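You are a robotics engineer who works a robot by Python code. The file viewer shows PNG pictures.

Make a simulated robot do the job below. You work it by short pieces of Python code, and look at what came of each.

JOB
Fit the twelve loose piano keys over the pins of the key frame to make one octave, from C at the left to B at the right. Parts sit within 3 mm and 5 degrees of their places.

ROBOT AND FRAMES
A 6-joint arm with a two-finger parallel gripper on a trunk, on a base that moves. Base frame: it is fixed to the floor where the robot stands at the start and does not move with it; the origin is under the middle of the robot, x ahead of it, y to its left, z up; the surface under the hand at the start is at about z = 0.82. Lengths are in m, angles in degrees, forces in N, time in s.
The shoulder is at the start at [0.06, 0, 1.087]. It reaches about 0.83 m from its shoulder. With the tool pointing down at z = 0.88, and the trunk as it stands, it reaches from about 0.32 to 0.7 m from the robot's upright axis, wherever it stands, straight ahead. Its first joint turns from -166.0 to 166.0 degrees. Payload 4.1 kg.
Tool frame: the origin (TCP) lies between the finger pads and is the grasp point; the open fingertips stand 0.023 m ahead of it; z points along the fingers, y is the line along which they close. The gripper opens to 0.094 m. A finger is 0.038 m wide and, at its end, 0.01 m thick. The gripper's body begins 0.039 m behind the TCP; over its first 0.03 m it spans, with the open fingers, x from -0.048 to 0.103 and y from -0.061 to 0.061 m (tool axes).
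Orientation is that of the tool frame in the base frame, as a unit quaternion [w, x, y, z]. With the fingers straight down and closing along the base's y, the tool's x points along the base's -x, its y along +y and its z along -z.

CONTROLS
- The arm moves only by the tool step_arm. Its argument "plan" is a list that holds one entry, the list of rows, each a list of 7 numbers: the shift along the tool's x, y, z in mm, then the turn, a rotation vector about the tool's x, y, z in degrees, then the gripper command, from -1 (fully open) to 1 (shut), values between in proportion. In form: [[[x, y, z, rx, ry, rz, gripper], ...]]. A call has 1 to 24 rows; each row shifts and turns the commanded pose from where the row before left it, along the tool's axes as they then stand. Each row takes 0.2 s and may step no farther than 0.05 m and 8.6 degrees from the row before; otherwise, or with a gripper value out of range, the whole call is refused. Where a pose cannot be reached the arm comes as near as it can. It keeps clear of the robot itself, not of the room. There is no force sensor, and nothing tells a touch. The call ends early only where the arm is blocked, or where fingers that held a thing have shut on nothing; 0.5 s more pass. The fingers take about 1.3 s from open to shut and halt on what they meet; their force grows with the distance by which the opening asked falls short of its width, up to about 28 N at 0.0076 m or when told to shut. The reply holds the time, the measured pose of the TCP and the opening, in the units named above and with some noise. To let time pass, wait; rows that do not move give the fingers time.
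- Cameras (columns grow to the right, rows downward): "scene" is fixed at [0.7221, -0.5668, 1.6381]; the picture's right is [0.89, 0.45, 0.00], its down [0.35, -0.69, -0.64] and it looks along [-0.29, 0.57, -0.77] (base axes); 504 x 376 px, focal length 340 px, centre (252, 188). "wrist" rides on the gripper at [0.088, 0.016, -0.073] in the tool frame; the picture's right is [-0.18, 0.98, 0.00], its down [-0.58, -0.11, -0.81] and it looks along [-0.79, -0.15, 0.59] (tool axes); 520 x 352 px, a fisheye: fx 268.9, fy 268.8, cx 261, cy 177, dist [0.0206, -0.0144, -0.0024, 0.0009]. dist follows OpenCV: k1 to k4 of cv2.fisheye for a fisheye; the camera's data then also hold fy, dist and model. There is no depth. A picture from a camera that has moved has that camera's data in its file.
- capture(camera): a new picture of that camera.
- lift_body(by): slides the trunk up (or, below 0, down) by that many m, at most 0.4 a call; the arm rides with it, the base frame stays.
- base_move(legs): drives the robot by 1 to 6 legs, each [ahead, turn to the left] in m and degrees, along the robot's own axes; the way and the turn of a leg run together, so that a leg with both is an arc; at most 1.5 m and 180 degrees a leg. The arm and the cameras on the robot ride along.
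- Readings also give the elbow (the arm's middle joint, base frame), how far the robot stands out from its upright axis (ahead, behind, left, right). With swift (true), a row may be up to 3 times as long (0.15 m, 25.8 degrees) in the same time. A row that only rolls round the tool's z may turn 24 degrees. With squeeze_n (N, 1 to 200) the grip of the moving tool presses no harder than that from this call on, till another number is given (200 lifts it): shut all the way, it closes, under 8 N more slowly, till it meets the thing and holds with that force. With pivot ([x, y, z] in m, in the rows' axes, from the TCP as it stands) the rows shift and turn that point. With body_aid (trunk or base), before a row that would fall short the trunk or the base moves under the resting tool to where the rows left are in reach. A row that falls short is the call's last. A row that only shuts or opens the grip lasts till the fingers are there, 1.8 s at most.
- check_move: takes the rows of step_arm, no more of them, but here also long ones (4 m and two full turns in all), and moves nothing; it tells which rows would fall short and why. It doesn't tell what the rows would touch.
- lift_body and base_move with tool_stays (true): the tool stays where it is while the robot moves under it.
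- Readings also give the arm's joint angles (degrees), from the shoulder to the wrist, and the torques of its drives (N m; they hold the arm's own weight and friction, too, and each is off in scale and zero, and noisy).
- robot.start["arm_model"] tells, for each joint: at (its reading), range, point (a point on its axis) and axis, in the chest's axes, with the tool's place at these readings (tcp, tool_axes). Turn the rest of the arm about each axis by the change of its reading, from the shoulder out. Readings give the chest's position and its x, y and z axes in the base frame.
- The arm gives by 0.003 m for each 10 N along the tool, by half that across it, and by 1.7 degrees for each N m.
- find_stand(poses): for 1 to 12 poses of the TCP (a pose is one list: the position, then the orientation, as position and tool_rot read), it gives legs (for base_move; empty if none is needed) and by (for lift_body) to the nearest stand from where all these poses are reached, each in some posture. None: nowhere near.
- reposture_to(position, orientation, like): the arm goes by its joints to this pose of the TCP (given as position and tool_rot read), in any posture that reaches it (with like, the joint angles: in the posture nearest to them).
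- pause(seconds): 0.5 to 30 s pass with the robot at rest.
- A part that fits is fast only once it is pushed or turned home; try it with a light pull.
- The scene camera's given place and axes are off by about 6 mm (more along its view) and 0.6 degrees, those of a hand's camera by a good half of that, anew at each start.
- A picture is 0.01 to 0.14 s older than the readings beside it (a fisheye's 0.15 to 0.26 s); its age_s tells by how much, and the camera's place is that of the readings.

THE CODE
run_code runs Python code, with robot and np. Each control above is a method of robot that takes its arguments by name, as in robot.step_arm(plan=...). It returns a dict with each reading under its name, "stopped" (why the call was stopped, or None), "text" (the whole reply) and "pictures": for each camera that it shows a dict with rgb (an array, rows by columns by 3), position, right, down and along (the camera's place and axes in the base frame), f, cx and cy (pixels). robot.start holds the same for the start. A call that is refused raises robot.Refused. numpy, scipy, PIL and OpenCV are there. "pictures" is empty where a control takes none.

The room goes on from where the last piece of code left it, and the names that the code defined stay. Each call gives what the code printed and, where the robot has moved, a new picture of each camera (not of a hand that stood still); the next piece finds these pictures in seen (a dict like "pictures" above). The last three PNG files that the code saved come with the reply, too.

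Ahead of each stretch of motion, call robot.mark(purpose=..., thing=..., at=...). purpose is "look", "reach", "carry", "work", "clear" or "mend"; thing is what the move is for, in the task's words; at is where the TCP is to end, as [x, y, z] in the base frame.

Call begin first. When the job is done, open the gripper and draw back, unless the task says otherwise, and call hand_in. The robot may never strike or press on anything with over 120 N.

Request:
begin()

```text
The code runs in /workdir/runs/start0.
time_s: 0.0
position: [0.3782, -0.261, 1.0716]
tool_rot: [0.0, 0.0, 1.0, 0.0]
finger_gap: 0.0941
joint angles: [39.4, 12.1, 0.0, 107.6, 0.0, 60.3, -39.4]
joint torques: [-0.33, -12.86, -0.8, -7.38, -0.05, 0.05, -0.1]
elbow: [0.1404, -0.0669, 1.3835]
trunk travel left (down, up): [-0.517, 0.073]
robot x, y, heading: [-0.0035, 0.0013, -0.1]
stands out: [0.432, 0.255, 0.276, 0.322]
chest position: [0.0001, 0.0009, 1.0873]
chest axes: [[1.0, 0.0, 0.0], [0.0, 1.0, 0.0], [0.0, 0.0, 1.0]]
at 0 s; pictures: scene, wrist
```

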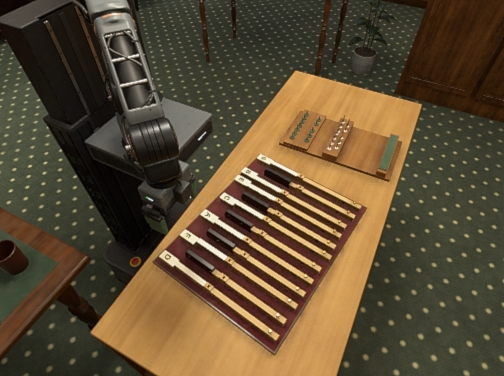

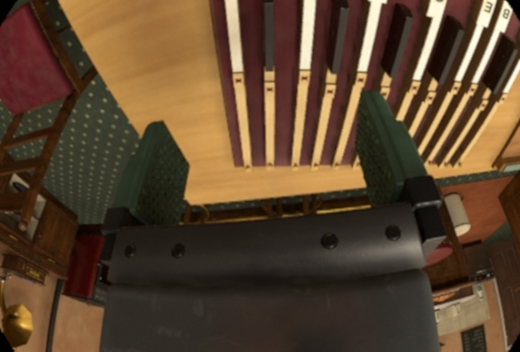

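```python
from PIL import Image
import cv2
print(robot.start.keys())
for k,v in robot.start.items():
    if k not in('pictures','text'): print(k,v)
for c,p in robot.start['pictures'].items():
    print(c,{k:v for k,v in p.items() if k!='rgb'})
def crop(p,box,s,name):
    im=Image.fromarray(p['rgb'] if isinstance(p,dict) else p).crop(box)
    im=im.resize((int(im.width*s),int(im.height*s)),Image.BICUBIC); im.save(name)
S=robot.start['pictures']['scene']; W=robot.start['pictures']['wrist']
crop(S,(140,140,380,365),5,'a.png')
crop(S,(265,95,415,195),8,'b.png')
crop(W,(200,0,520,200),4,'c.png')
```

```text
dict_keys(['stopped', 'text', 'time_s', 'position', 'tool_rot', 'finger_gap', 'joint angles', 'joint torques', 'elbow', 'trunk travel left (down, up)', 'robot x, y, heading', 'stands out', 'chest position', 'chest axes', 'pictures', 'arm_model'])
stopped None
time_s 0.0
position [0.3782, -0.261, 1.0716]
tool_rot [0.0, 0.0, 1.0, 0.0]
finger_gap 0.0941
joint angles [39.4, 12.1, 0.0, 107.6, 0.0, 60.3, -39.4]
joint torques [-0.33, -12.86, -0.8, -7.38, -0.05, 0.05, -0.1]
elbow [0.1404, -0.0669, 1.3835]
trunk travel left (down, up) [-0.517, 0.073]
robot x, y, heading [-0.0035, 0.0013, -0.1]
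stands out [0.432, 0.255, 0.276, 0.322]
chest position [0.0001, 0.0009, 1.0873]
chest axes [[1.0, 0.0, 0.0], [0.0, 1.0, 0.0], [0.0, 0.0, 1.0]]
arm_model {'at': [39.44, 12.14, 0.0, 107.6, 0.0, 60.27, -39.44], 'range': [[-164.0, 164.0], [-84.0, 118.0], [0.0, 0.0], [2.0, 147.0], [-164.0, 164.0], [-115.0, 115.0], [-172.0, 172.0]], 'point': [[0.06, 0.0, -0.1608], [0.06, 0.0, 0.0001], [0.0752, -0.0125, 0.0916], [0.1381, -0.0642, 0.2976], [0.2242, -0.1351, 0.2756], [0.3778, -0.2614, 0.162], [0.3778, -0.2614, 0.092]], 'axis': [[0.0, 0.0, -1.0], [0.6353, 0.7723, 0.0], [0.0, 0.0, 0.0], [0.6353, 0.7723, 0.0], [0.6706, -0.5516, -0.496], [0.6352, 0.7723, -0.0001], [-0.0001, 0.0, -1.0]], 'slides': [False, False, False, False, False, False, False], 'tcp': [0.3778, -0.2614, -0.015], 'tool_axes': [[-1.0, 0.0, 0.0001], [0.0, 1.0, 0.0], [-0.0001, 0.0, -1.0]]}
scene {'position': array([ 0.7221, -0.5668,  1.6381]), 'right': array([0.8914, 0.4533, 0.    ]), 'down': array([ 0.3496, -0.6875, -0.6365]), 'along': array([-0.2885,  0.5673, -0.7713]), 'f': 339.5, 'cx': 252.0, 'cy': 188.0, 'age_s': 0.069}
wrist {'position': array([ 0.2907, -0.2438,  1.1439]), 'right': array([1.830e-01, 9.831e-01, 1.000e-04]), 'down': array([ 0.5824, -0.1085,  0.8057]), 'along': array([ 0.7921, -0.1474, -0.5924]), 'f': 268.9, 'cx': 261.0, 'cy': 177.0, 'fy': 268.8, 'dist': array([ 0.0206, -0.0144, -0.0024,  0.0009]), 'model': 'fisheye', 'age_s': 0.208}
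at 0 s; pictures: a.png, b.png, c.png
```

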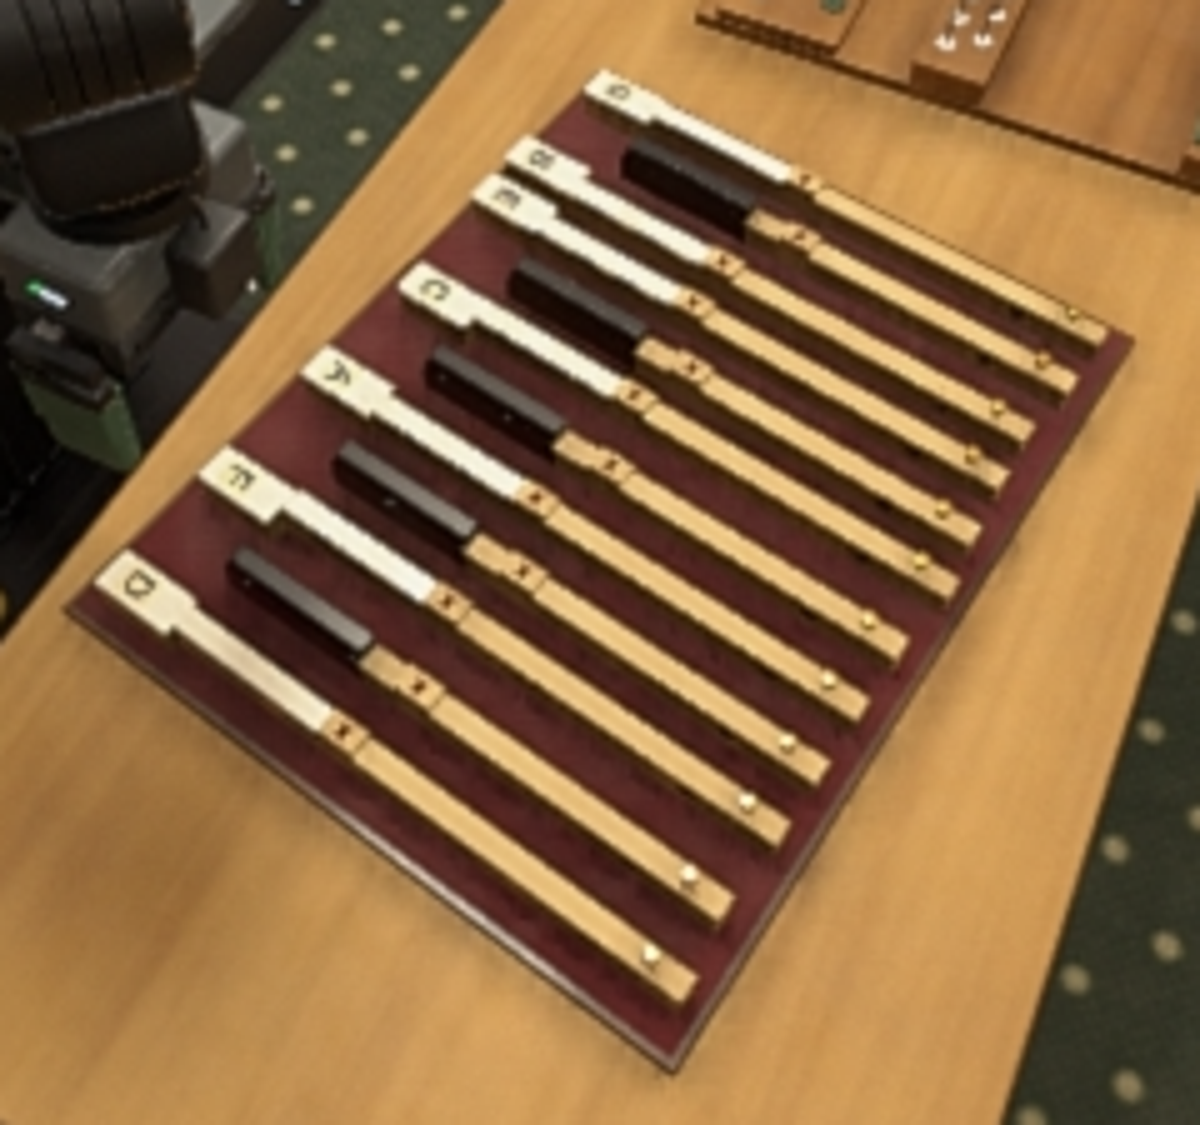

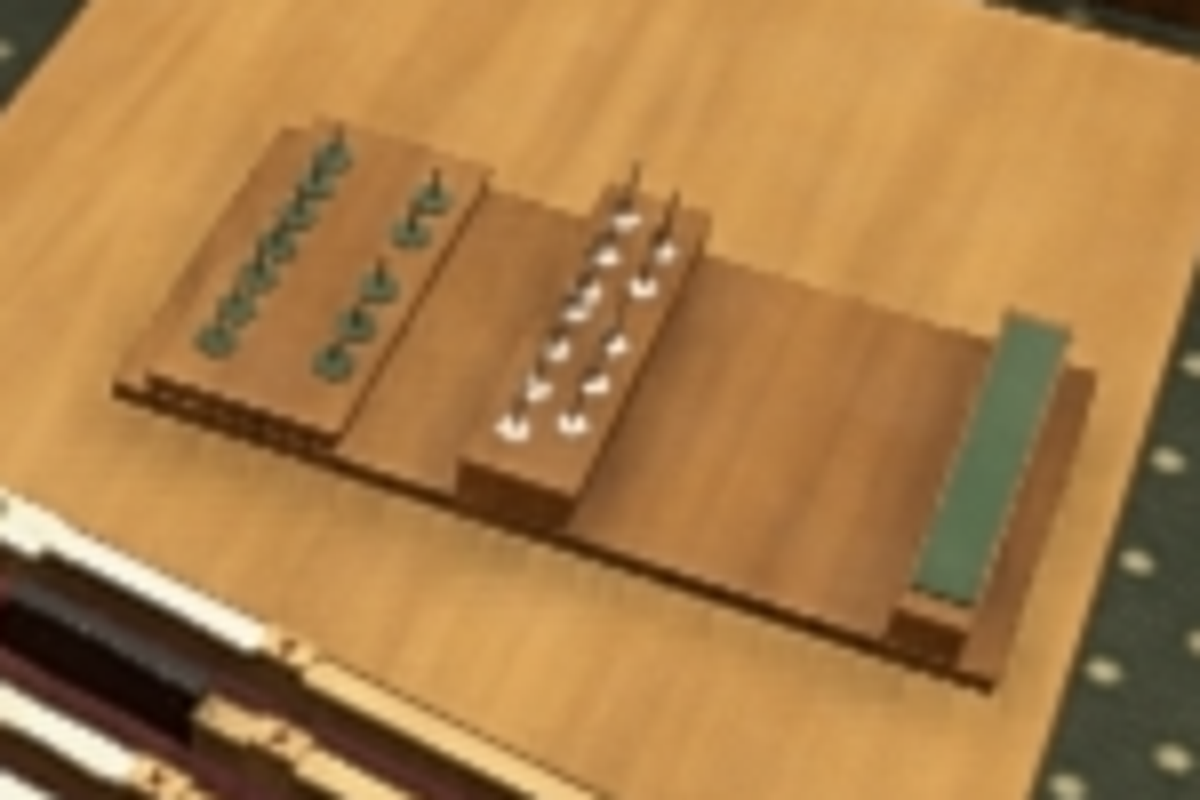

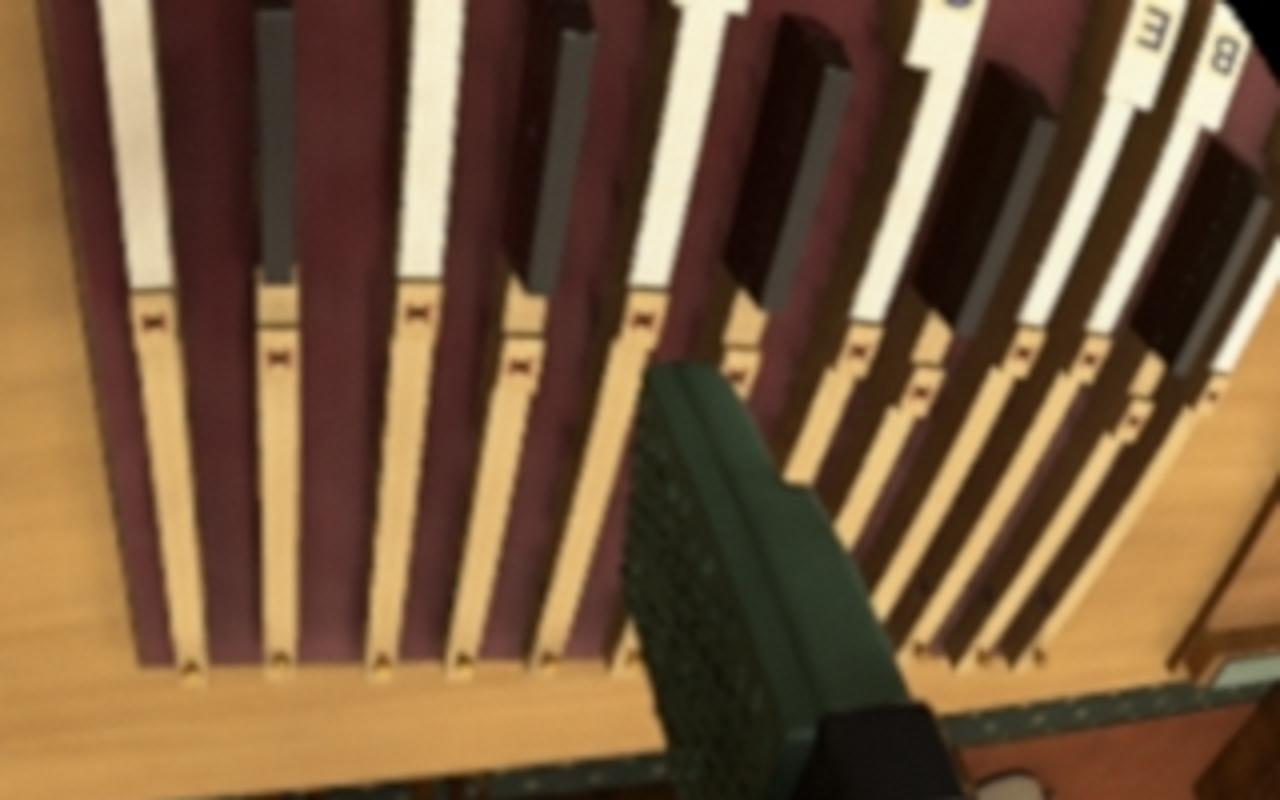

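```python
from scipy.spatial.transform import Rotation as Rot
from PIL import ImageDraw
def camR(p): return np.array([p['right'],p['down'],p['along']])
def proj(p,P):
    P=np.asarray(P,float); q=(P-p['position'])@camR(p).T
    if p.get('model')=='fisheye':
        r=np.hypot(q[...,0],q[...,1]); th=np.arctan2(r,q[...,2]); k=p['dist']
        td=th*(1+k[0]*th**2+k[1]*th**4+k[2]*th**6+k[3]*th**8)
        s=td/np.maximum(r,1e-12)
        return np.stack([p['cx']+p['f']*s*q[...,0],p['cy']+p['fy']*s*q[...,1]],-1)
    return np.stack([p['cx']+p['f']*q[...,0]/q[...,2],p['cy']+p['f']*q[...,1]/q[...,2]],-1)
def ray(p,uv):
    uv=np.asarray(uv,float)
    x=(uv[...,0]-p['cx'])/p['f']; y=(uv[...,1]-p['cy'])/p.get('fy',p['f'])
    if p.get('model')=='fisheye':
        td=np.hypot(x,y); th=td.copy(); k=p['dist']
        for i in range(20): th=td/(1+k[0]*th**2+k[1]*th**4+k[2]*th**6+k[3]*th**8)
        s=np.sin(th)/np.maximum(td,1e-12); d=np.stack([x*s,y*s,np.cos(th)],-1)
    else:
        d=np.stack([x,y,np.ones_like(x)],-1); d/=np.linalg.norm(d,axis=-1,keepdims=True)
    return d@camR(p)
def onz(p,uv,z):
    d=ray(p,uv); t=(z-p['position'][2])/d[...,2]
    return p['position']+d*t[...,None] if d.ndim>1 else p['position']+d*t
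def avg(cam,n=8):
    ps=[robot.capture(camera=cam)['pictures'][cam] for i in range(n)]
    p=dict(ps[-1]); p['f32']=np.mean([q['rgb'].astype(np.float32) for q in ps],0); p['rgb']=p['f32'].round().astype(np.uint8)
    for k in('position','right','down','along'): p[k]=np.mean([q[k] for q in ps],0)
    return p
def ortho(p,x0,x1,y0,y1,z,res,name=None,grid=0.02):
    # picture: up=+x, left=+y
    xs=np.arange(x1,x0,-res); ys=np.arange(y1,y0,-res)
    Y,X=np.meshgrid(ys,xs); uv=proj(p,np.stack([X,Y,np.full_like(X,z)],-1)).astype(np.float32)
    im=cv2.remap(p['rgb'],uv[...,0],uv[...,1],cv2.INTER_CUBIC)
    I=Image.fromarray(im); d=ImageDraw.Draw(I)
    if grid:
        for x in np.arange(np.ceil(x0/grid)*grid,x1,grid):
            r=(x1-x)/res; d.line([(0,r),(12,r)],fill=(0,255,255)); d.text((14,r-5),'%.3f'%x,fill=(0,255,255))
        for y in np.arange(np.ceil(y0/grid)*grid,y1,grid):
            c=(y1-y)/res; d.line([(c,0),(c,12)],fill=(0,255,255)); d.text((c-14,14),'%.3f'%y,fill=(0,255,255))
    if name: I.save(name)
    return im
r=robot.capture(camera='scene'); print(r['text'])
S0=avg('scene',16); W0=avg('wrist',16)
print(robot.capture(camera='scene')['text'])
ortho(S0,0.25,0.8,-0.4,0.15,0.845,0.0005,'a.png',0.04)
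ortho(S0,0.25,0.8,0.08,0.45,0.845,0.0005,'b.png',0.04)
ortho(W0,0.25,0.8,-0.4,0.15,0.845,0.0005,'c.png',0.04)
```

```text
taken
taken
at 0 s; pictures: a.png, b.png, c.png
```

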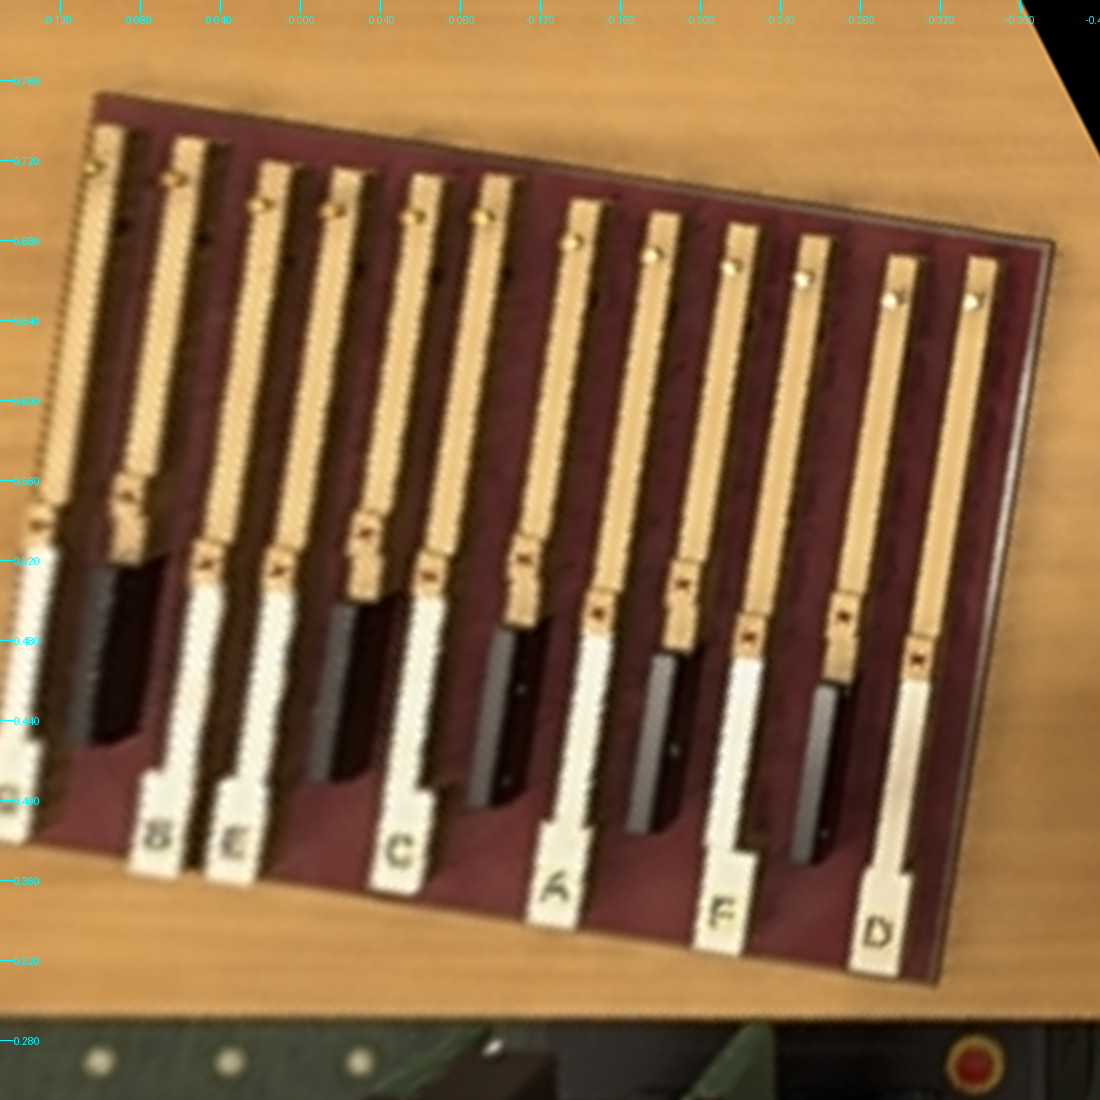

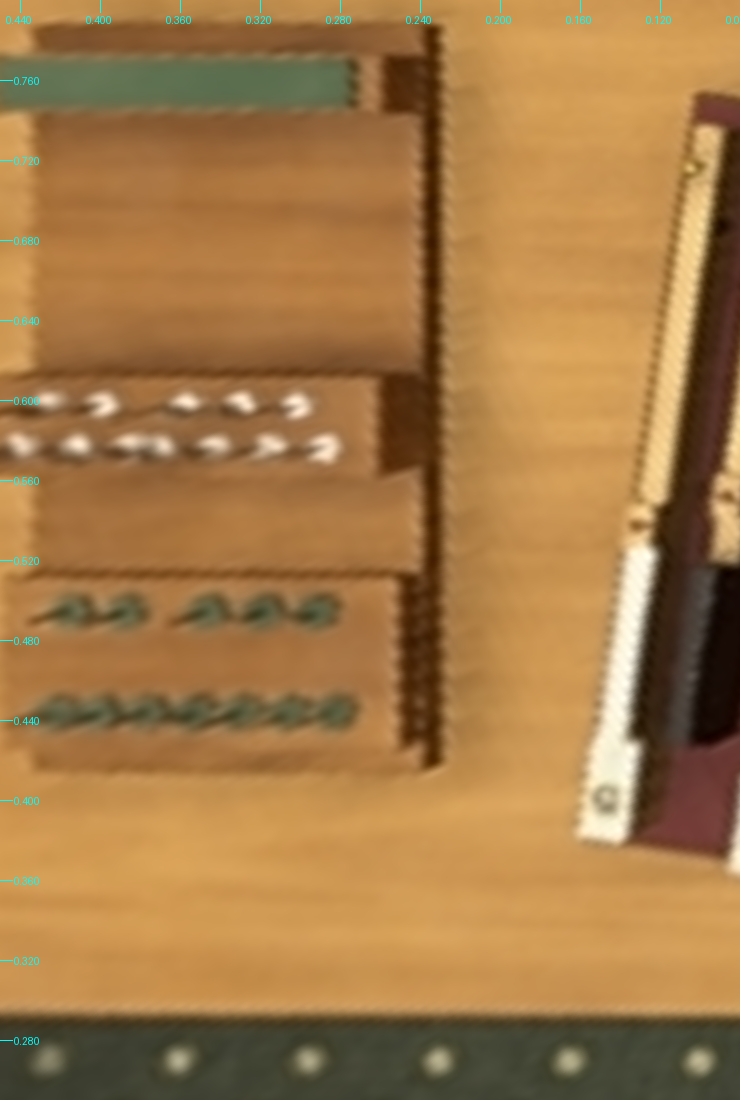

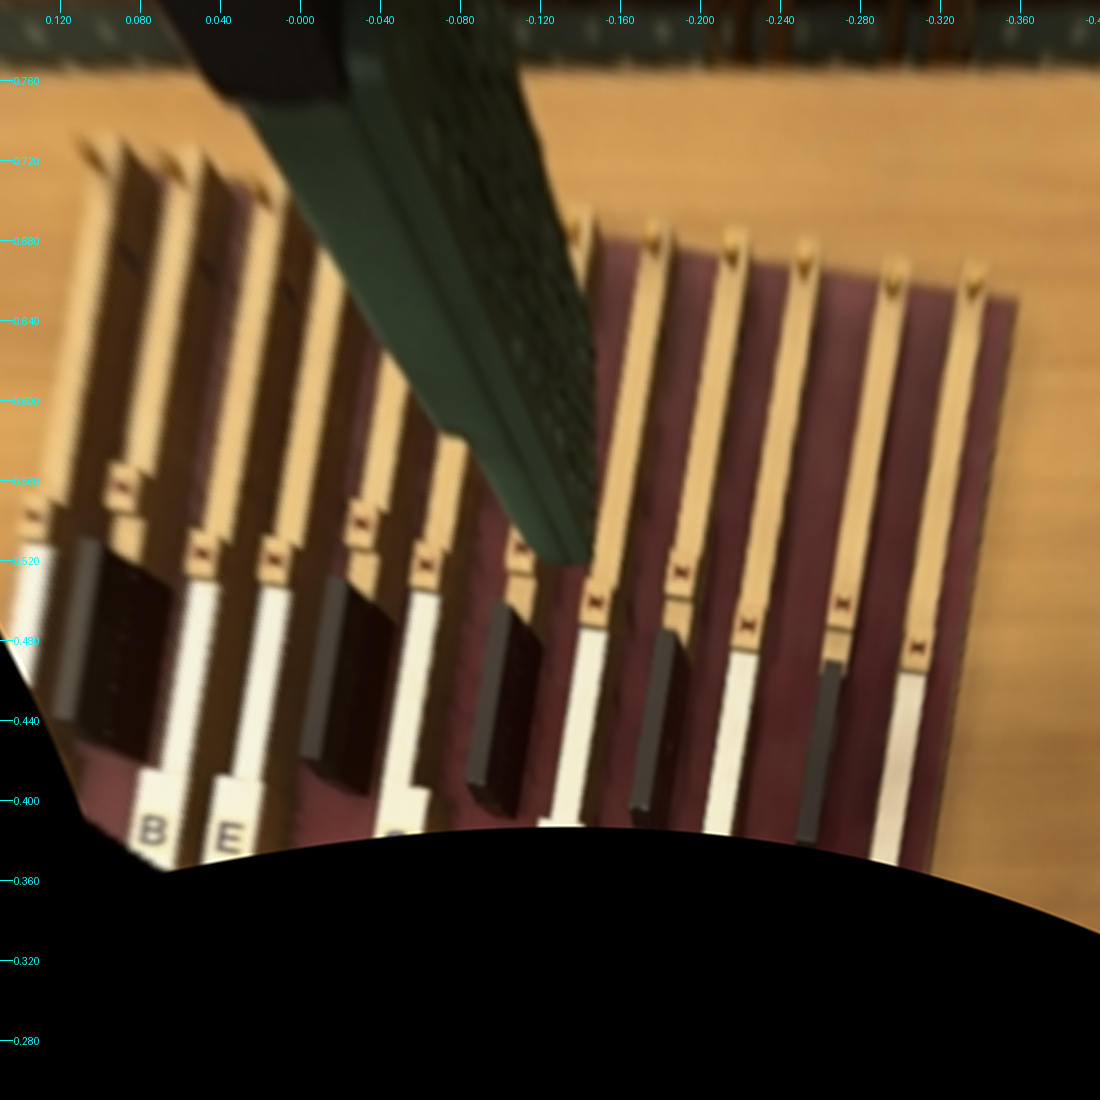

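```python
crop(S0,(0,0,260,376),3.5,'a.png')
crop(W0,(80,70,460,300),3.5,'b.png')
crop(S0,(272,100,412,190),10,'c.png')
for n,uv,z in [('plat FR',(213,114),0.926),('plat FL',(160,167),0.926),('estop',(134,262),0.3),('plat BL',(85,142),0.926)]:
    print(n,onz(S0,uv,z).round(3))
for P in ([0.535,0.41,0.89],[0.55,0.41,0.89],[0.61,0.41,0.89],[0.535,0.41,0.95]):
    r=robot.find_stand(poses=[P+[0,0,1,0],[0.42,-0.3,0.86,0,0,1,0]]); print(P,r['text'])
```

```text
plat FR [0.196 0.182 0.926]
plat FL [ 0.185 -0.093  0.926]
estop [-0.046 -0.185  0.3  ]
plat BL [-0.083 -0.112  0.926]
[0.535, 0.41, 0.89] legs: [[0.0, -90.0], [-0.075, 0.0], [0.0, 90.0]]
by: 0.0
[0.55, 0.41, 0.89] legs: [[0.0, -90.0], [-0.075, 0.0], [0.0, 90.0]]
by: 0.0
[0.61, 0.41, 0.89] legs: [[0.0, -90.0], [-0.15, 0.0], [0.0, 90.0]]
by: 0.0
[0.535, 0.41, 0.95] legs: [[0.0, -90.0], [-0.075, 0.0], [0.0, 90.0]]
by: 0.0
at 0 s; pictures: scene, wrist, a.png, b.png, c.png
```

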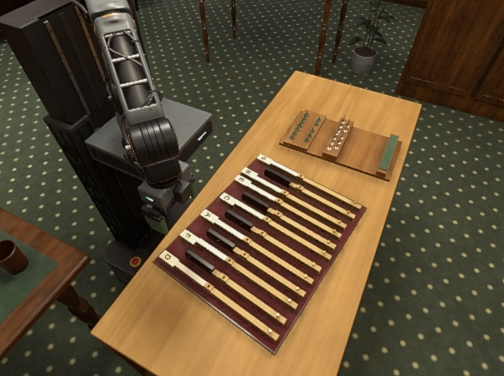

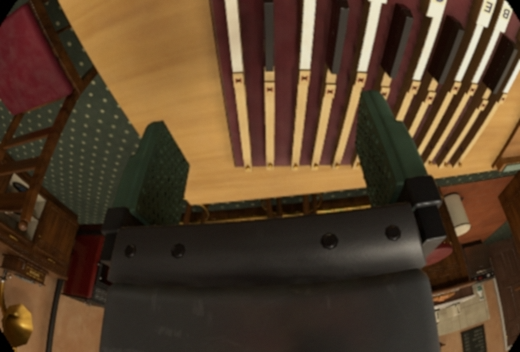

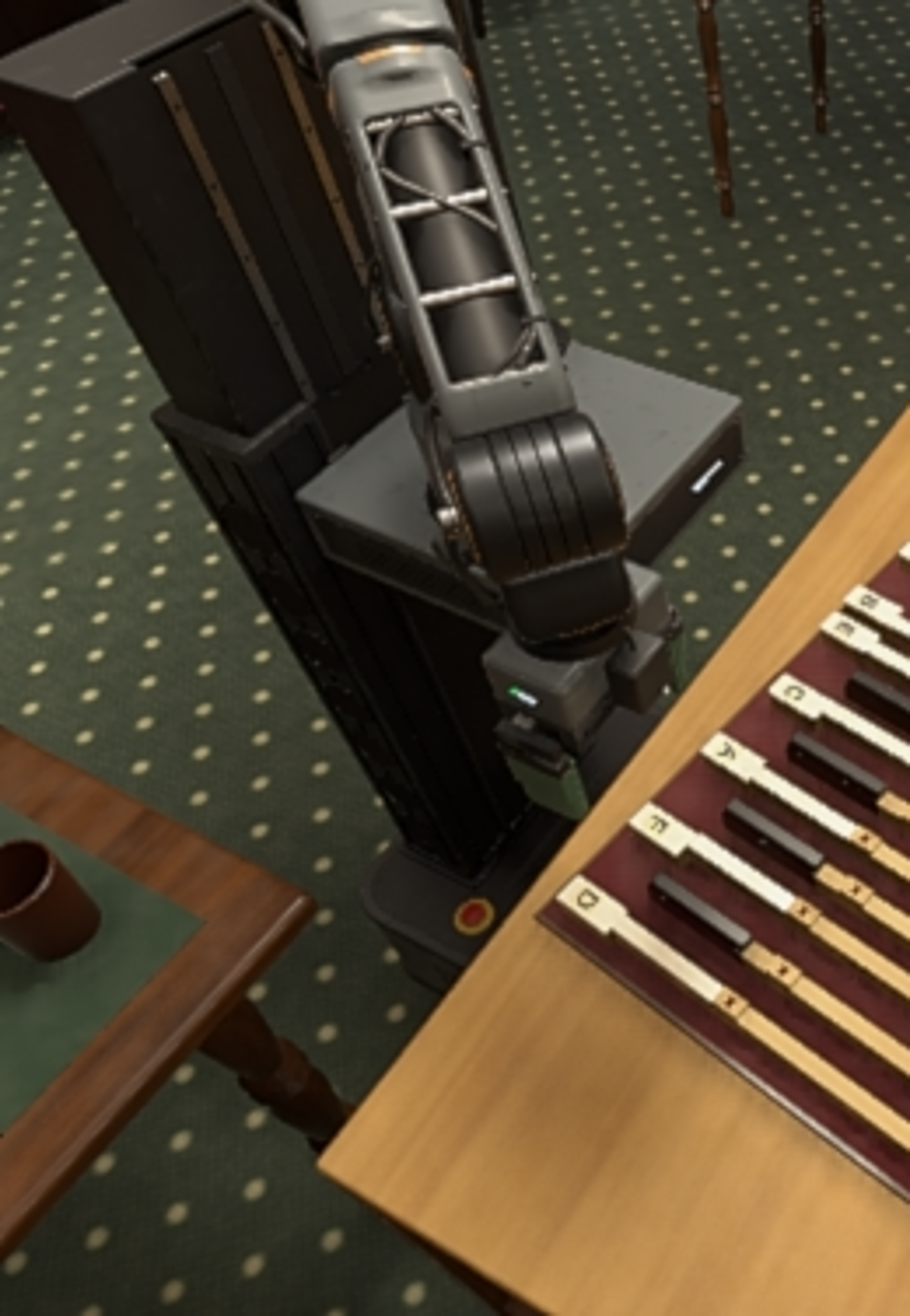

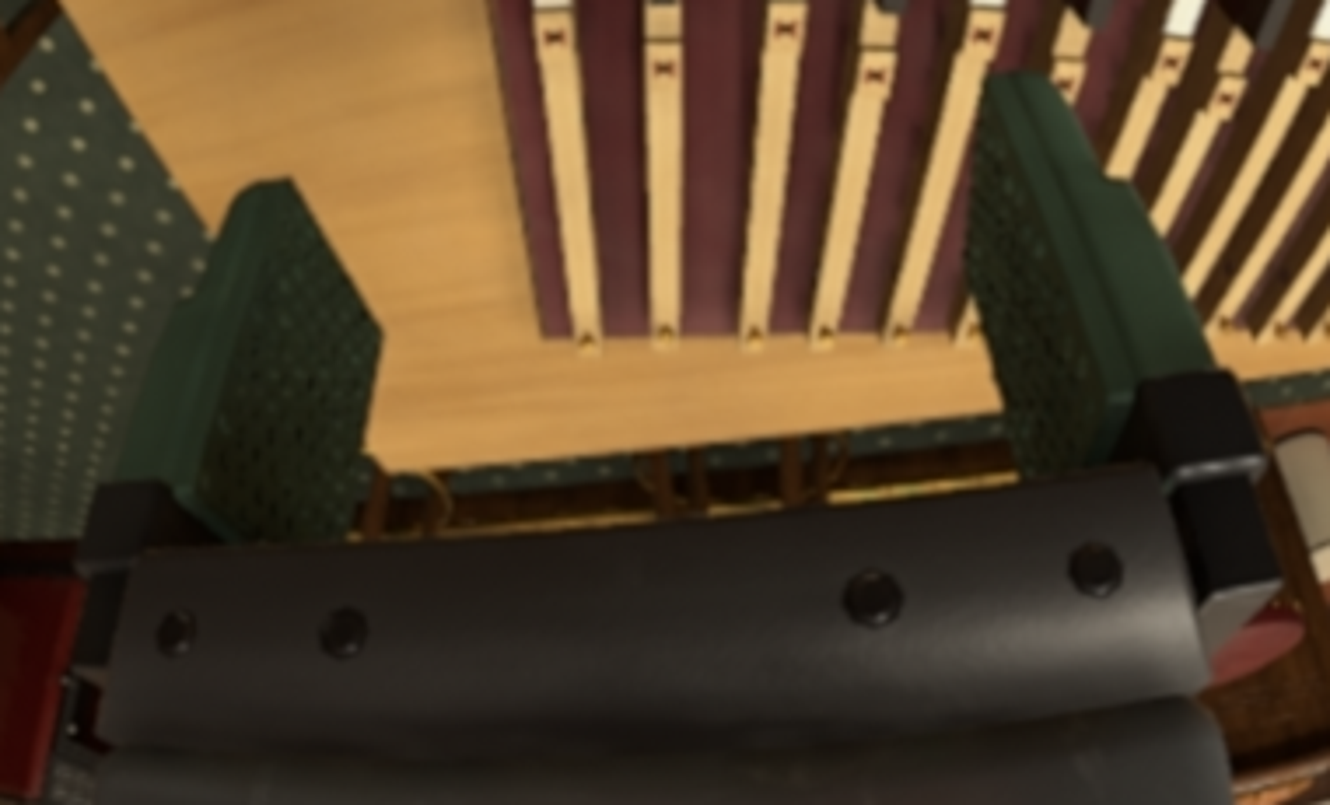

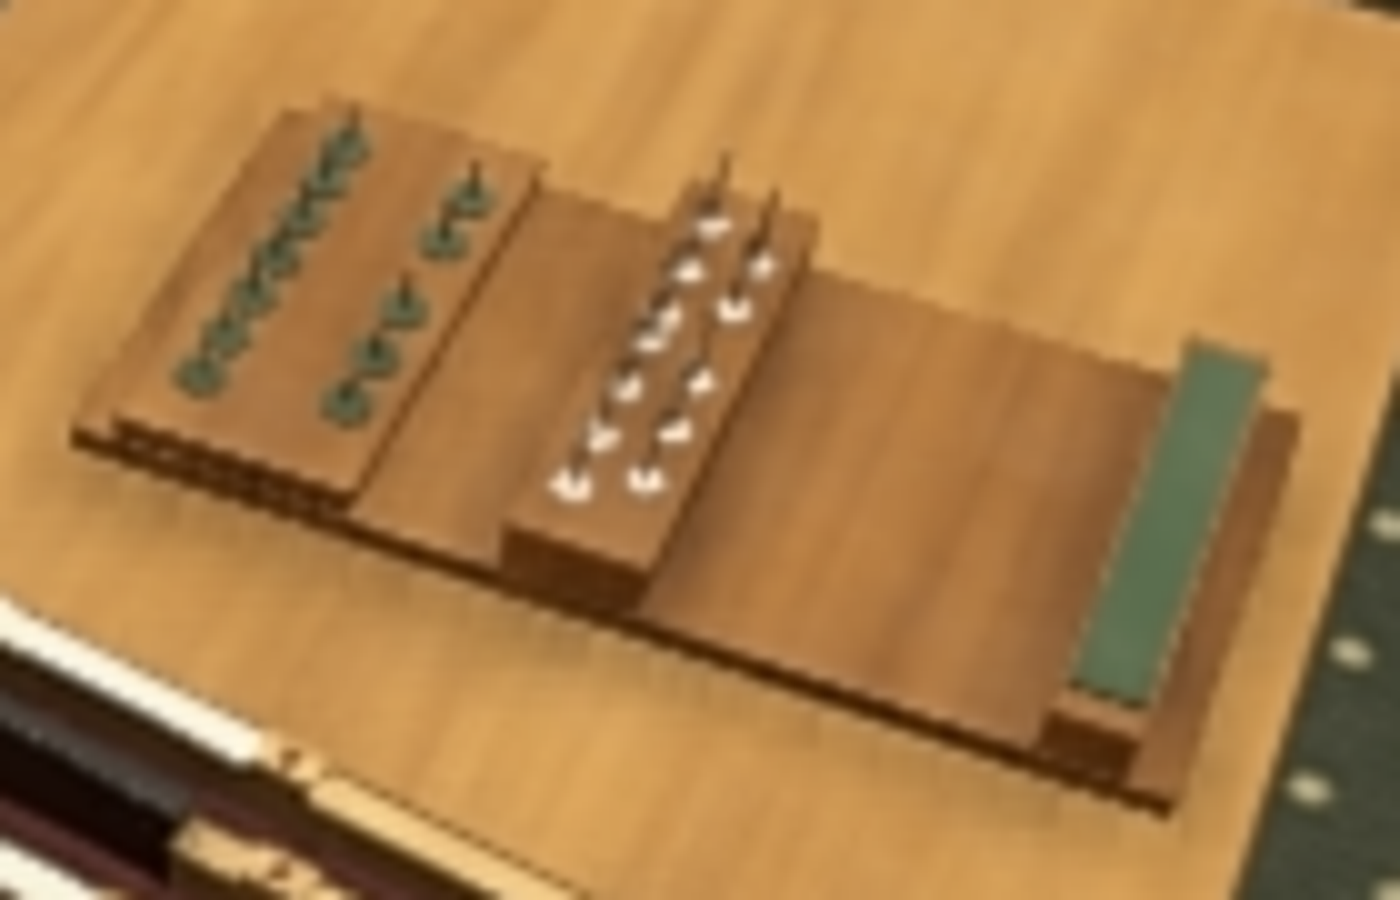

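```python
def q2R(q): return Rot.from_quat([q[1],q[2],q[3],q[0]]).as_matrix()
R0=np.diag([-1.,1,-1])
def Rt(yaw=0,pitch=0,roll=0):
    # yaw about base z; pitch>0: fingers point forward
    return Rot.from_euler('ZYX',[yaw,-pitch,roll],degrees=True).as_matrix()@R0
def row(p0,Ra,p1,Rb,g):
    return list((Ra.T@(np.array(p1)-p0))*1000)+list(Rot.from_matrix(Ra.T@Rb).as_rotvec(degrees=True))+[g]
p0=np.array(robot.start['position'])
for P,pi in (([0.50,0.43,0.89],0),([0.51,0.43,0.89],0),([0.52,0.43,0.89],0),([0.535,0.43,0.89],0),([0.50,0.43,0.96],0),([0.52,0.43,0.96],0),([0.535,0.43,0.89],10)):
    r=robot.check_move(plan=[[ [float(v) for v in row(p0,R0,P,Rt(0,pi),-1)] ]]); print(P,pi,r['text'])
print(r.keys())
print(robot.capture(camera='wrist').keys())
ps=[robot.capture(camera='wrist')['pictures']['wrist'] for i in range(6)]
for p in ps: print(p['position'],p['along'],p['age_s'],p['rgb'].astype(float).mean())
print((ps[0]['rgb'].astype(float)-ps[1]['rgb']).std())
```

```text
[0.5, 0.43, 0.89] 0 every row is in reach
[0.51, 0.43, 0.89] 0 every row is in reach
[0.52, 0.43, 0.89] 0 every row is in reach
[0.535, 0.43, 0.89] 0 every row is in reach
[0.5, 0.43, 0.96] 0 every row is in reach
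[0.52, 0.43, 0.96] 0 every row is in reach
[0.535, 0.43, 0.89] 10 every row is in reach
dict_keys(['stopped', 'text', 'every row is in reach', 'pictures'])
dict_keys(['stopped', 'text', 'taken', 'pictures'])
[ 0.2907 -0.2438  1.1439] [ 0.7921 -0.1474 -0.5924] 0.208 68.39072333916084
[ 0.2907 -0.2438  1.1439] [ 0.7921 -0.1474 -0.5924] 0.208 67.03636727855478
[ 0.2907 -0.2438  1.1439] [ 0.7921 -0.1474 -0.5924] 0.208 69.11636254370629
[ 0.2907 -0.2438  1.1439] [ 0.7921 -0.1474 -0.5924] 0.208 64.90101617132868
[ 0.2907 -0.2438  1.1439] [ 0.7921 -0.1474 -0.5924] 0.208 70.4002203525641
[ 0.2907 -0.2438  1.1439] [ 0.7921 -0.1474 -0.5924] 0.208 67.91867533508159
1.401715189017706
at 0 s; pictures: scene, wrist
```

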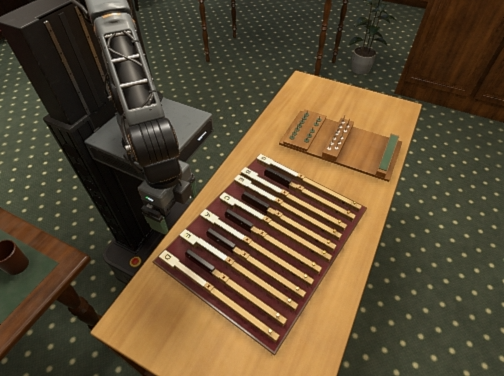

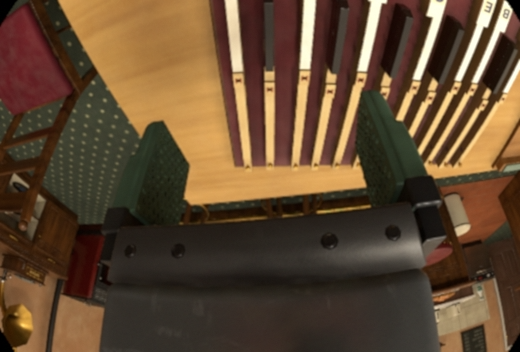

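```python
names=['D','k1','F','k2','A','k3','C','k4','E','B','k5','G']
oS=[(918,659),(844,615),(749,637),(682,583),(598,613),(524,557),(428,576),(366,533),(278,570),(205,564),(127,496),(40,524)]
oW=[(918,647),(843,603),(748,624),(681,572),(595,602),None,(426,564),(361,523),(274,559),(202,553),(121,486),(33,516)]
def o2w(c): return np.array([0.8-c[1]*0.0005,0.15-c[0]*0.0005,0.845])
def blob(p,uv,r=2.5):
    g=p['f32'][...,1]; uv=np.array(uv,float)
    for it in range(10):
        x0,y0=np.round(uv).astype(int); R=int(r+2)
        Y,X=np.mgrid[y0-R:y0+R+1,x0-R:x0+R+1]; sub=g[Y,X]
        m=np.clip(r+0.5-np.hypot(X-uv[0],Y-uv[1]),0,1)
        w=m*np.clip(sub[m>0.5].max()*0.9-sub,0,None)
        uv=np.array([(w*X).sum(),(w*Y).sum()])/w.sum()
    return uv
def tri(obs):
    A=np.zeros((3,3));b=np.zeros(3)
    for p,uv in obs:
        d=ray(p,uv); M=np.eye(3)-np.outer(d,d); A+=M; b+=M@p['position']
    P=np.linalg.solve(A,b)
    return P,[np.round(proj(p,P)-uv,2) for p,uv in obs]
for n,a,b in zip(names,oS,oW):
    if b is None: continue
    ua=proj(S0,o2w(a)); ub=proj(W0,o2w(b))
    P,e=tri([(S0,ua),(W0,ub)]); print(n,P.round(4),e)
# other points
for n,a,b in [('Dend',(984,257),(977,262)),('k1end',(903,256),(896,259)),('Fend',(816,236),(808,240)),('Gend',(111,126),(106,137)),('matcorner',(1052,243),(1018,298)),('k1front',(802,862),(806,841)),('k2front',(637,831),(640,808)),('Csh',(434,791),(431,788))]:
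    P,e=tri([(S0,proj(S0,o2w(a))),(W0,proj(W0,o2w(b)))]); print(n,P.round(4),e)
crop(W0,(215,0,395,110),8,'a.png')
```

```text
D [ 0.4727 -0.3092  0.8497] [array([ 0.54, -0.32]), array([-1.11, -0.39])]
k1 [ 0.4944 -0.2724  0.8496] [array([ 0.48, -0.36]), array([-1.08, -0.38])]
F [ 0.4836 -0.2256  0.8506] [array([ 0.38, -0.35]), array([-1.01, -0.35])]
k2 [ 0.51   -0.1923  0.8497] [array([ 0.24, -0.26]), array([-0.69, -0.24])]
A [ 0.495  -0.1503  0.8499] [array([ 0.25, -0.35]), array([-0.87, -0.29])]
C [ 0.5135 -0.0671  0.8507] [array([ 0.07, -0.15]), array([-0.35, -0.1 ])]
k4 [ 0.5344 -0.0349  0.8494] [array([ 0.11, -0.3 ]), array([-0.61, -0.18])]
E [0.5163 0.0077 0.8503] [array([ 0.04, -0.16]), array([-0.34, -0.08])]
B [0.5193 0.0435 0.8503] [array([ 0.  , -0.04]), array([-0.12, -0.01])]
k5 [0.5528 0.0835 0.8495] [array([ 0.03, -0.19]), array([-0.35, -0.08])]
G [0.5386 0.1275 0.8489] [array([ 0.01, -0.22]), array([-0.39, -0.08])]
Dend [ 0.6718 -0.3403  0.8422] [array([ 0.37, -0.3 ]), array([-0.55, -0.2 ])]
k1end [ 0.6724 -0.2995  0.8428] [array([ 0.41, -0.39]), array([-0.69, -0.25])]
Fend [ 0.6823 -0.2555  0.8423] [array([ 0.43, -0.48]), array([-0.79, -0.29])]
Gend [0.7369 0.0999 0.8406] [array([ 0.1 , -0.45]), array([-0.58, -0.2 ])]
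matcorner [ 0.6779 -0.3691  0.8218] [array([ 0.53, -0.41]), array([-0.73, -0.26])]
k1front [ 0.375  -0.2541  0.8567] [array([ 0.6 , -0.34]), array([-1.6, -0.6])]
k2front [ 0.3906 -0.1745  0.859 ] [array([ 0.26, -0.26]), array([-0.95, -0.32])]
Csh [ 0.4051 -0.0674  0.8469] [array([ 0.09, -0.2 ]), array([-0.55, -0.14])]
at 0 s; pictures: a.png
```

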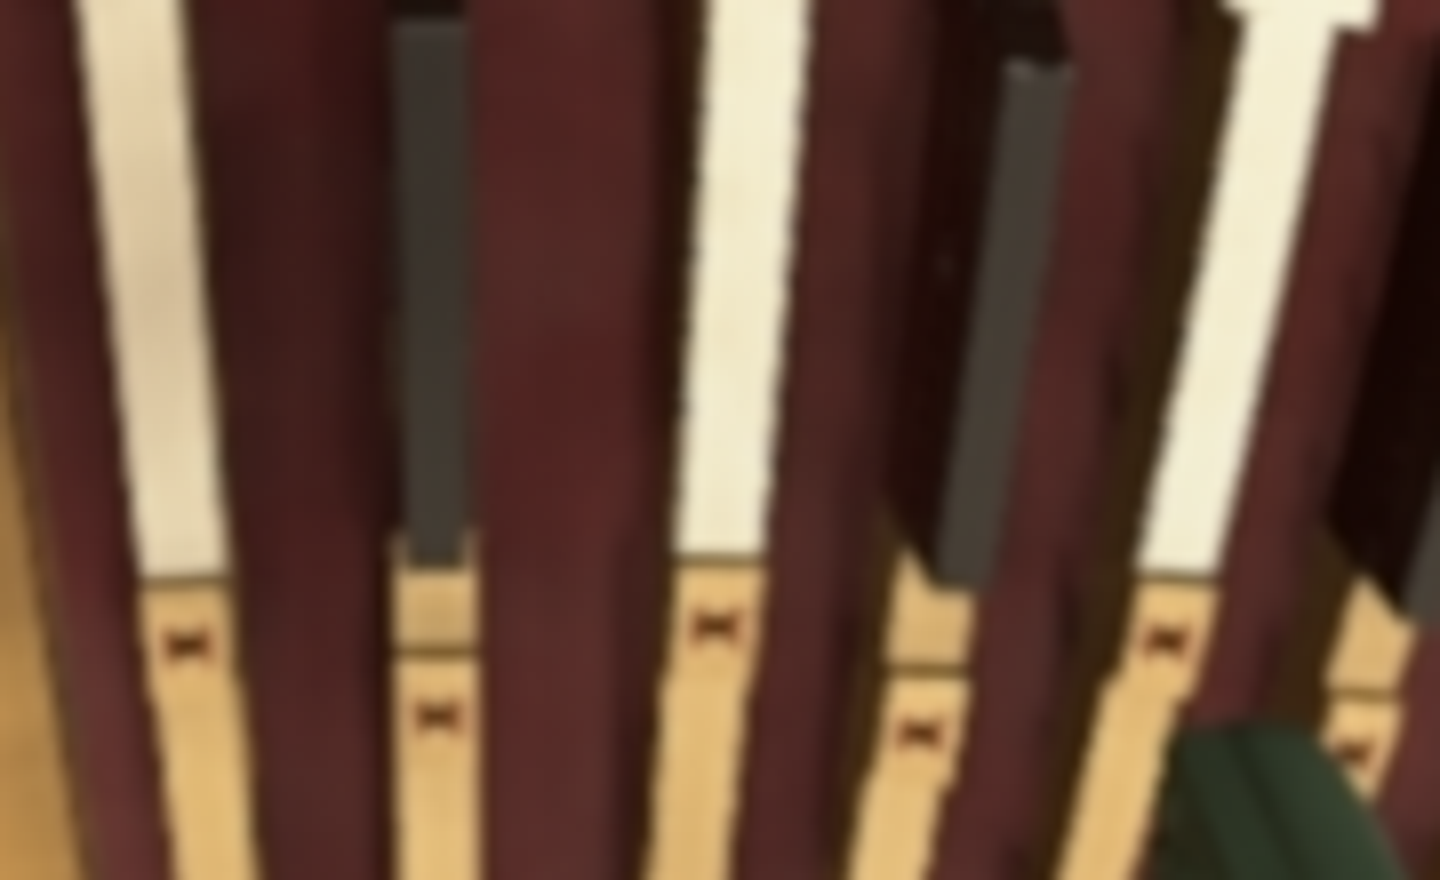

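```python
import pickle
from scipy.spatial.transform import Slerp
from scipy.interpolate import CubicSpline, PchipInterpolator
CMD={'p':np.array(robot.start['position']),'R':R0.copy(),'gap':0.094}
LAST=robot.start
def gcmd(gap): return float(np.clip(1-2*gap/0.094,-1,1))
def send(poses,gaps,**kw):
    global LAST
    rows=[];p,R=CMD['p'],CMD['R']
    for (p1,R1),g in zip(poses,gaps):
        rows.append([float(v) for v in row(p,R,p1,R1,gcmd(g))]); p,R=np.array(p1),R1
    assert len(rows)<=24,len(rows)
    r=robot.step_arm(plan=[rows],**kw); LAST=r
    CMD.update(p=p,R=R,gap=gaps[-1])
    e=Rot.from_matrix(q2R(r['tool_rot'])@R.T).as_rotvec(degrees=True)
    print('t',r['time_s'],'n',len(rows),'stop',r['stopped'],'pos',r['position'],'err mm',((np.array(r['position'])-p)*1000).round(1),'rot err',e.round(2),'gap',r['finger_gap'],'tq',r['joint torques'])
    return r
def bez(pts,n=400):
    t=np.linspace(0,1,n)[:,None]; P=[np.tile(np.array(q,float),(n,1)) for q in pts]
    while len(P)>1: P=[a*(1-t)+b*t for a,b in zip(P[:-1],P[1:])]
    return P[0]
def move(p1,R1=None,gap=None,via=(),step=0.042,nmin=1,gfrac=(0,0.7),rfrac=(0,1),**kw):
    R1=CMD['R'] if R1 is None else R1; gap=CMD['gap'] if gap is None else gap
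    C=bez([CMD['p']]+list(via)+[p1]); s=np.r_[0,np.cumsum(np.linalg.norm(np.diff(C,axis=0),axis=1))]; L=s[-1]
    ang=np.degrees(Rot.from_matrix(CMD['R'].T@R1).magnitude())
    n=max(nmin,int(np.ceil(L/step*1.35)),int(np.ceil(ang/5)))
    u=(np.arange(n)+0.5)/n; v=np.minimum(1,np.minimum(u,1-u)/0.25); f=np.cumsum(v)/v.sum()
    sl=Slerp([0,1],Rot.from_matrix([CMD['R'],R1]))
    poses=[(np.array([np.interp(x*L,s,C[:,i]) for i in range(3)]),sl(np.clip((x-rfrac[0])/(rfrac[1]-rfrac[0]),0,1)).as_matrix()) for x in f]
    gaps=[gap if x>=gfrac[0] else CMD['gap'] for x in f]
    return send(poses,gaps,**kw)
VIEWS={}
def snap(name,n=4,scene=False):
    p=avg('wrist',n); p['tcp']=np.array(LAST['position']); p['Rtool']=q2R(LAST['tool_rot']); p['gap']=LAST['finger_gap']; p['cmd']=(CMD['p'].copy(),CMD['R'].copy()); p['joints']=LAST['joint angles']
    VIEWS[name]=p
    if scene: VIEWS['S'+name]=avg('scene',8)
    print(name,'cam in tool(meas)',(p['Rtool'].T@(p['position']-p['tcp'])*1000).round(2),'cam in tool(cmd)',(CMD['R'].T@(p['position']-CMD['p'])*1000).round(2))
    return p
snap('v0'); VIEWS['S0']=S0
robot.mark(purpose='reach',thing='B key',at=[0.462,0.053,0.859])
r=move([0.412,-0.11,1.02],Rt(-4.5),0.027); print(r['text']); snap('v1')
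r=move([0.448,0.015,0.955],Rt(-8),0.027); snap('v2')
crop(VIEWS['v1'],(0,0,520,260),2.8,'a.png');crop(VIEWS['v2'],(0,0,520,260),2.8,'b.png')
```

```text
v0 cam in tool(meas) [ 87.5  17.2 -72.3] cam in tool(cmd) [ 87.5  17.2 -72.3]
t 1.6 n 6 stop None pos [0.4088, -0.11, 1.0219] err mm [-3.2  0.   1.9] rot err [-0.22  0.24 -0.09] gap 0.0268 tq [-0.5, -11.82, -0.75, -7.67, -0.01, 0.13, -0.13]
time_s: 1.6
position: [0.4088, -0.11, 1.0219]
tool_rot: [-0.002, 0.04, 0.999, -0.002]
finger_gap: 0.0268
joint angles: [17.5, 9.2, 0.0, 121.1, -0.3, 49.7, -12.7]
joint torques: [-0.5, -11.82, -0.75, -7.67, -0.01, 0.13, -0.13]
elbow: [0.1408, -0.027, 1.3906]
joints allow a turn about the tool's z of: [180.0, -160.0]
trunk travel left (down, up): [-0.517, 0.073]
robot x, y, heading: [-0.0035, 0.0013, -0.1]
stands out: [0.461, 0.255, 0.276, 0.268]
chest position: [-0.0, 0.0009, 1.0873]
chest axes: [[1.0, 0.0, 0.0001], [0.0, 1.0, -0.0001], [-0.0001, 0.0001, 1.0]]
v1 cam in tool(meas) [ 87.82  16.76 -71.23] cam in tool(cmd) [ 90.71  16.94 -73.4 ]
t 3.0 n 5 stop None pos [0.4452, 0.0131, 0.9542] err mm [-2.8 -1.9 -0.8] rot err [0.01 0.11 0.09] gap 0.0268 tq [-0.75, -14.05, -0.42, -6.15, 0.04, 0.1, -0.04]
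v2 cam in tool(meas) [ 89.1   16.81 -71.02] cam in tool(cmd) [ 91.5   14.41 -70.4 ]
at 3 s; pictures: scene, wrist, a.png, b.png
```

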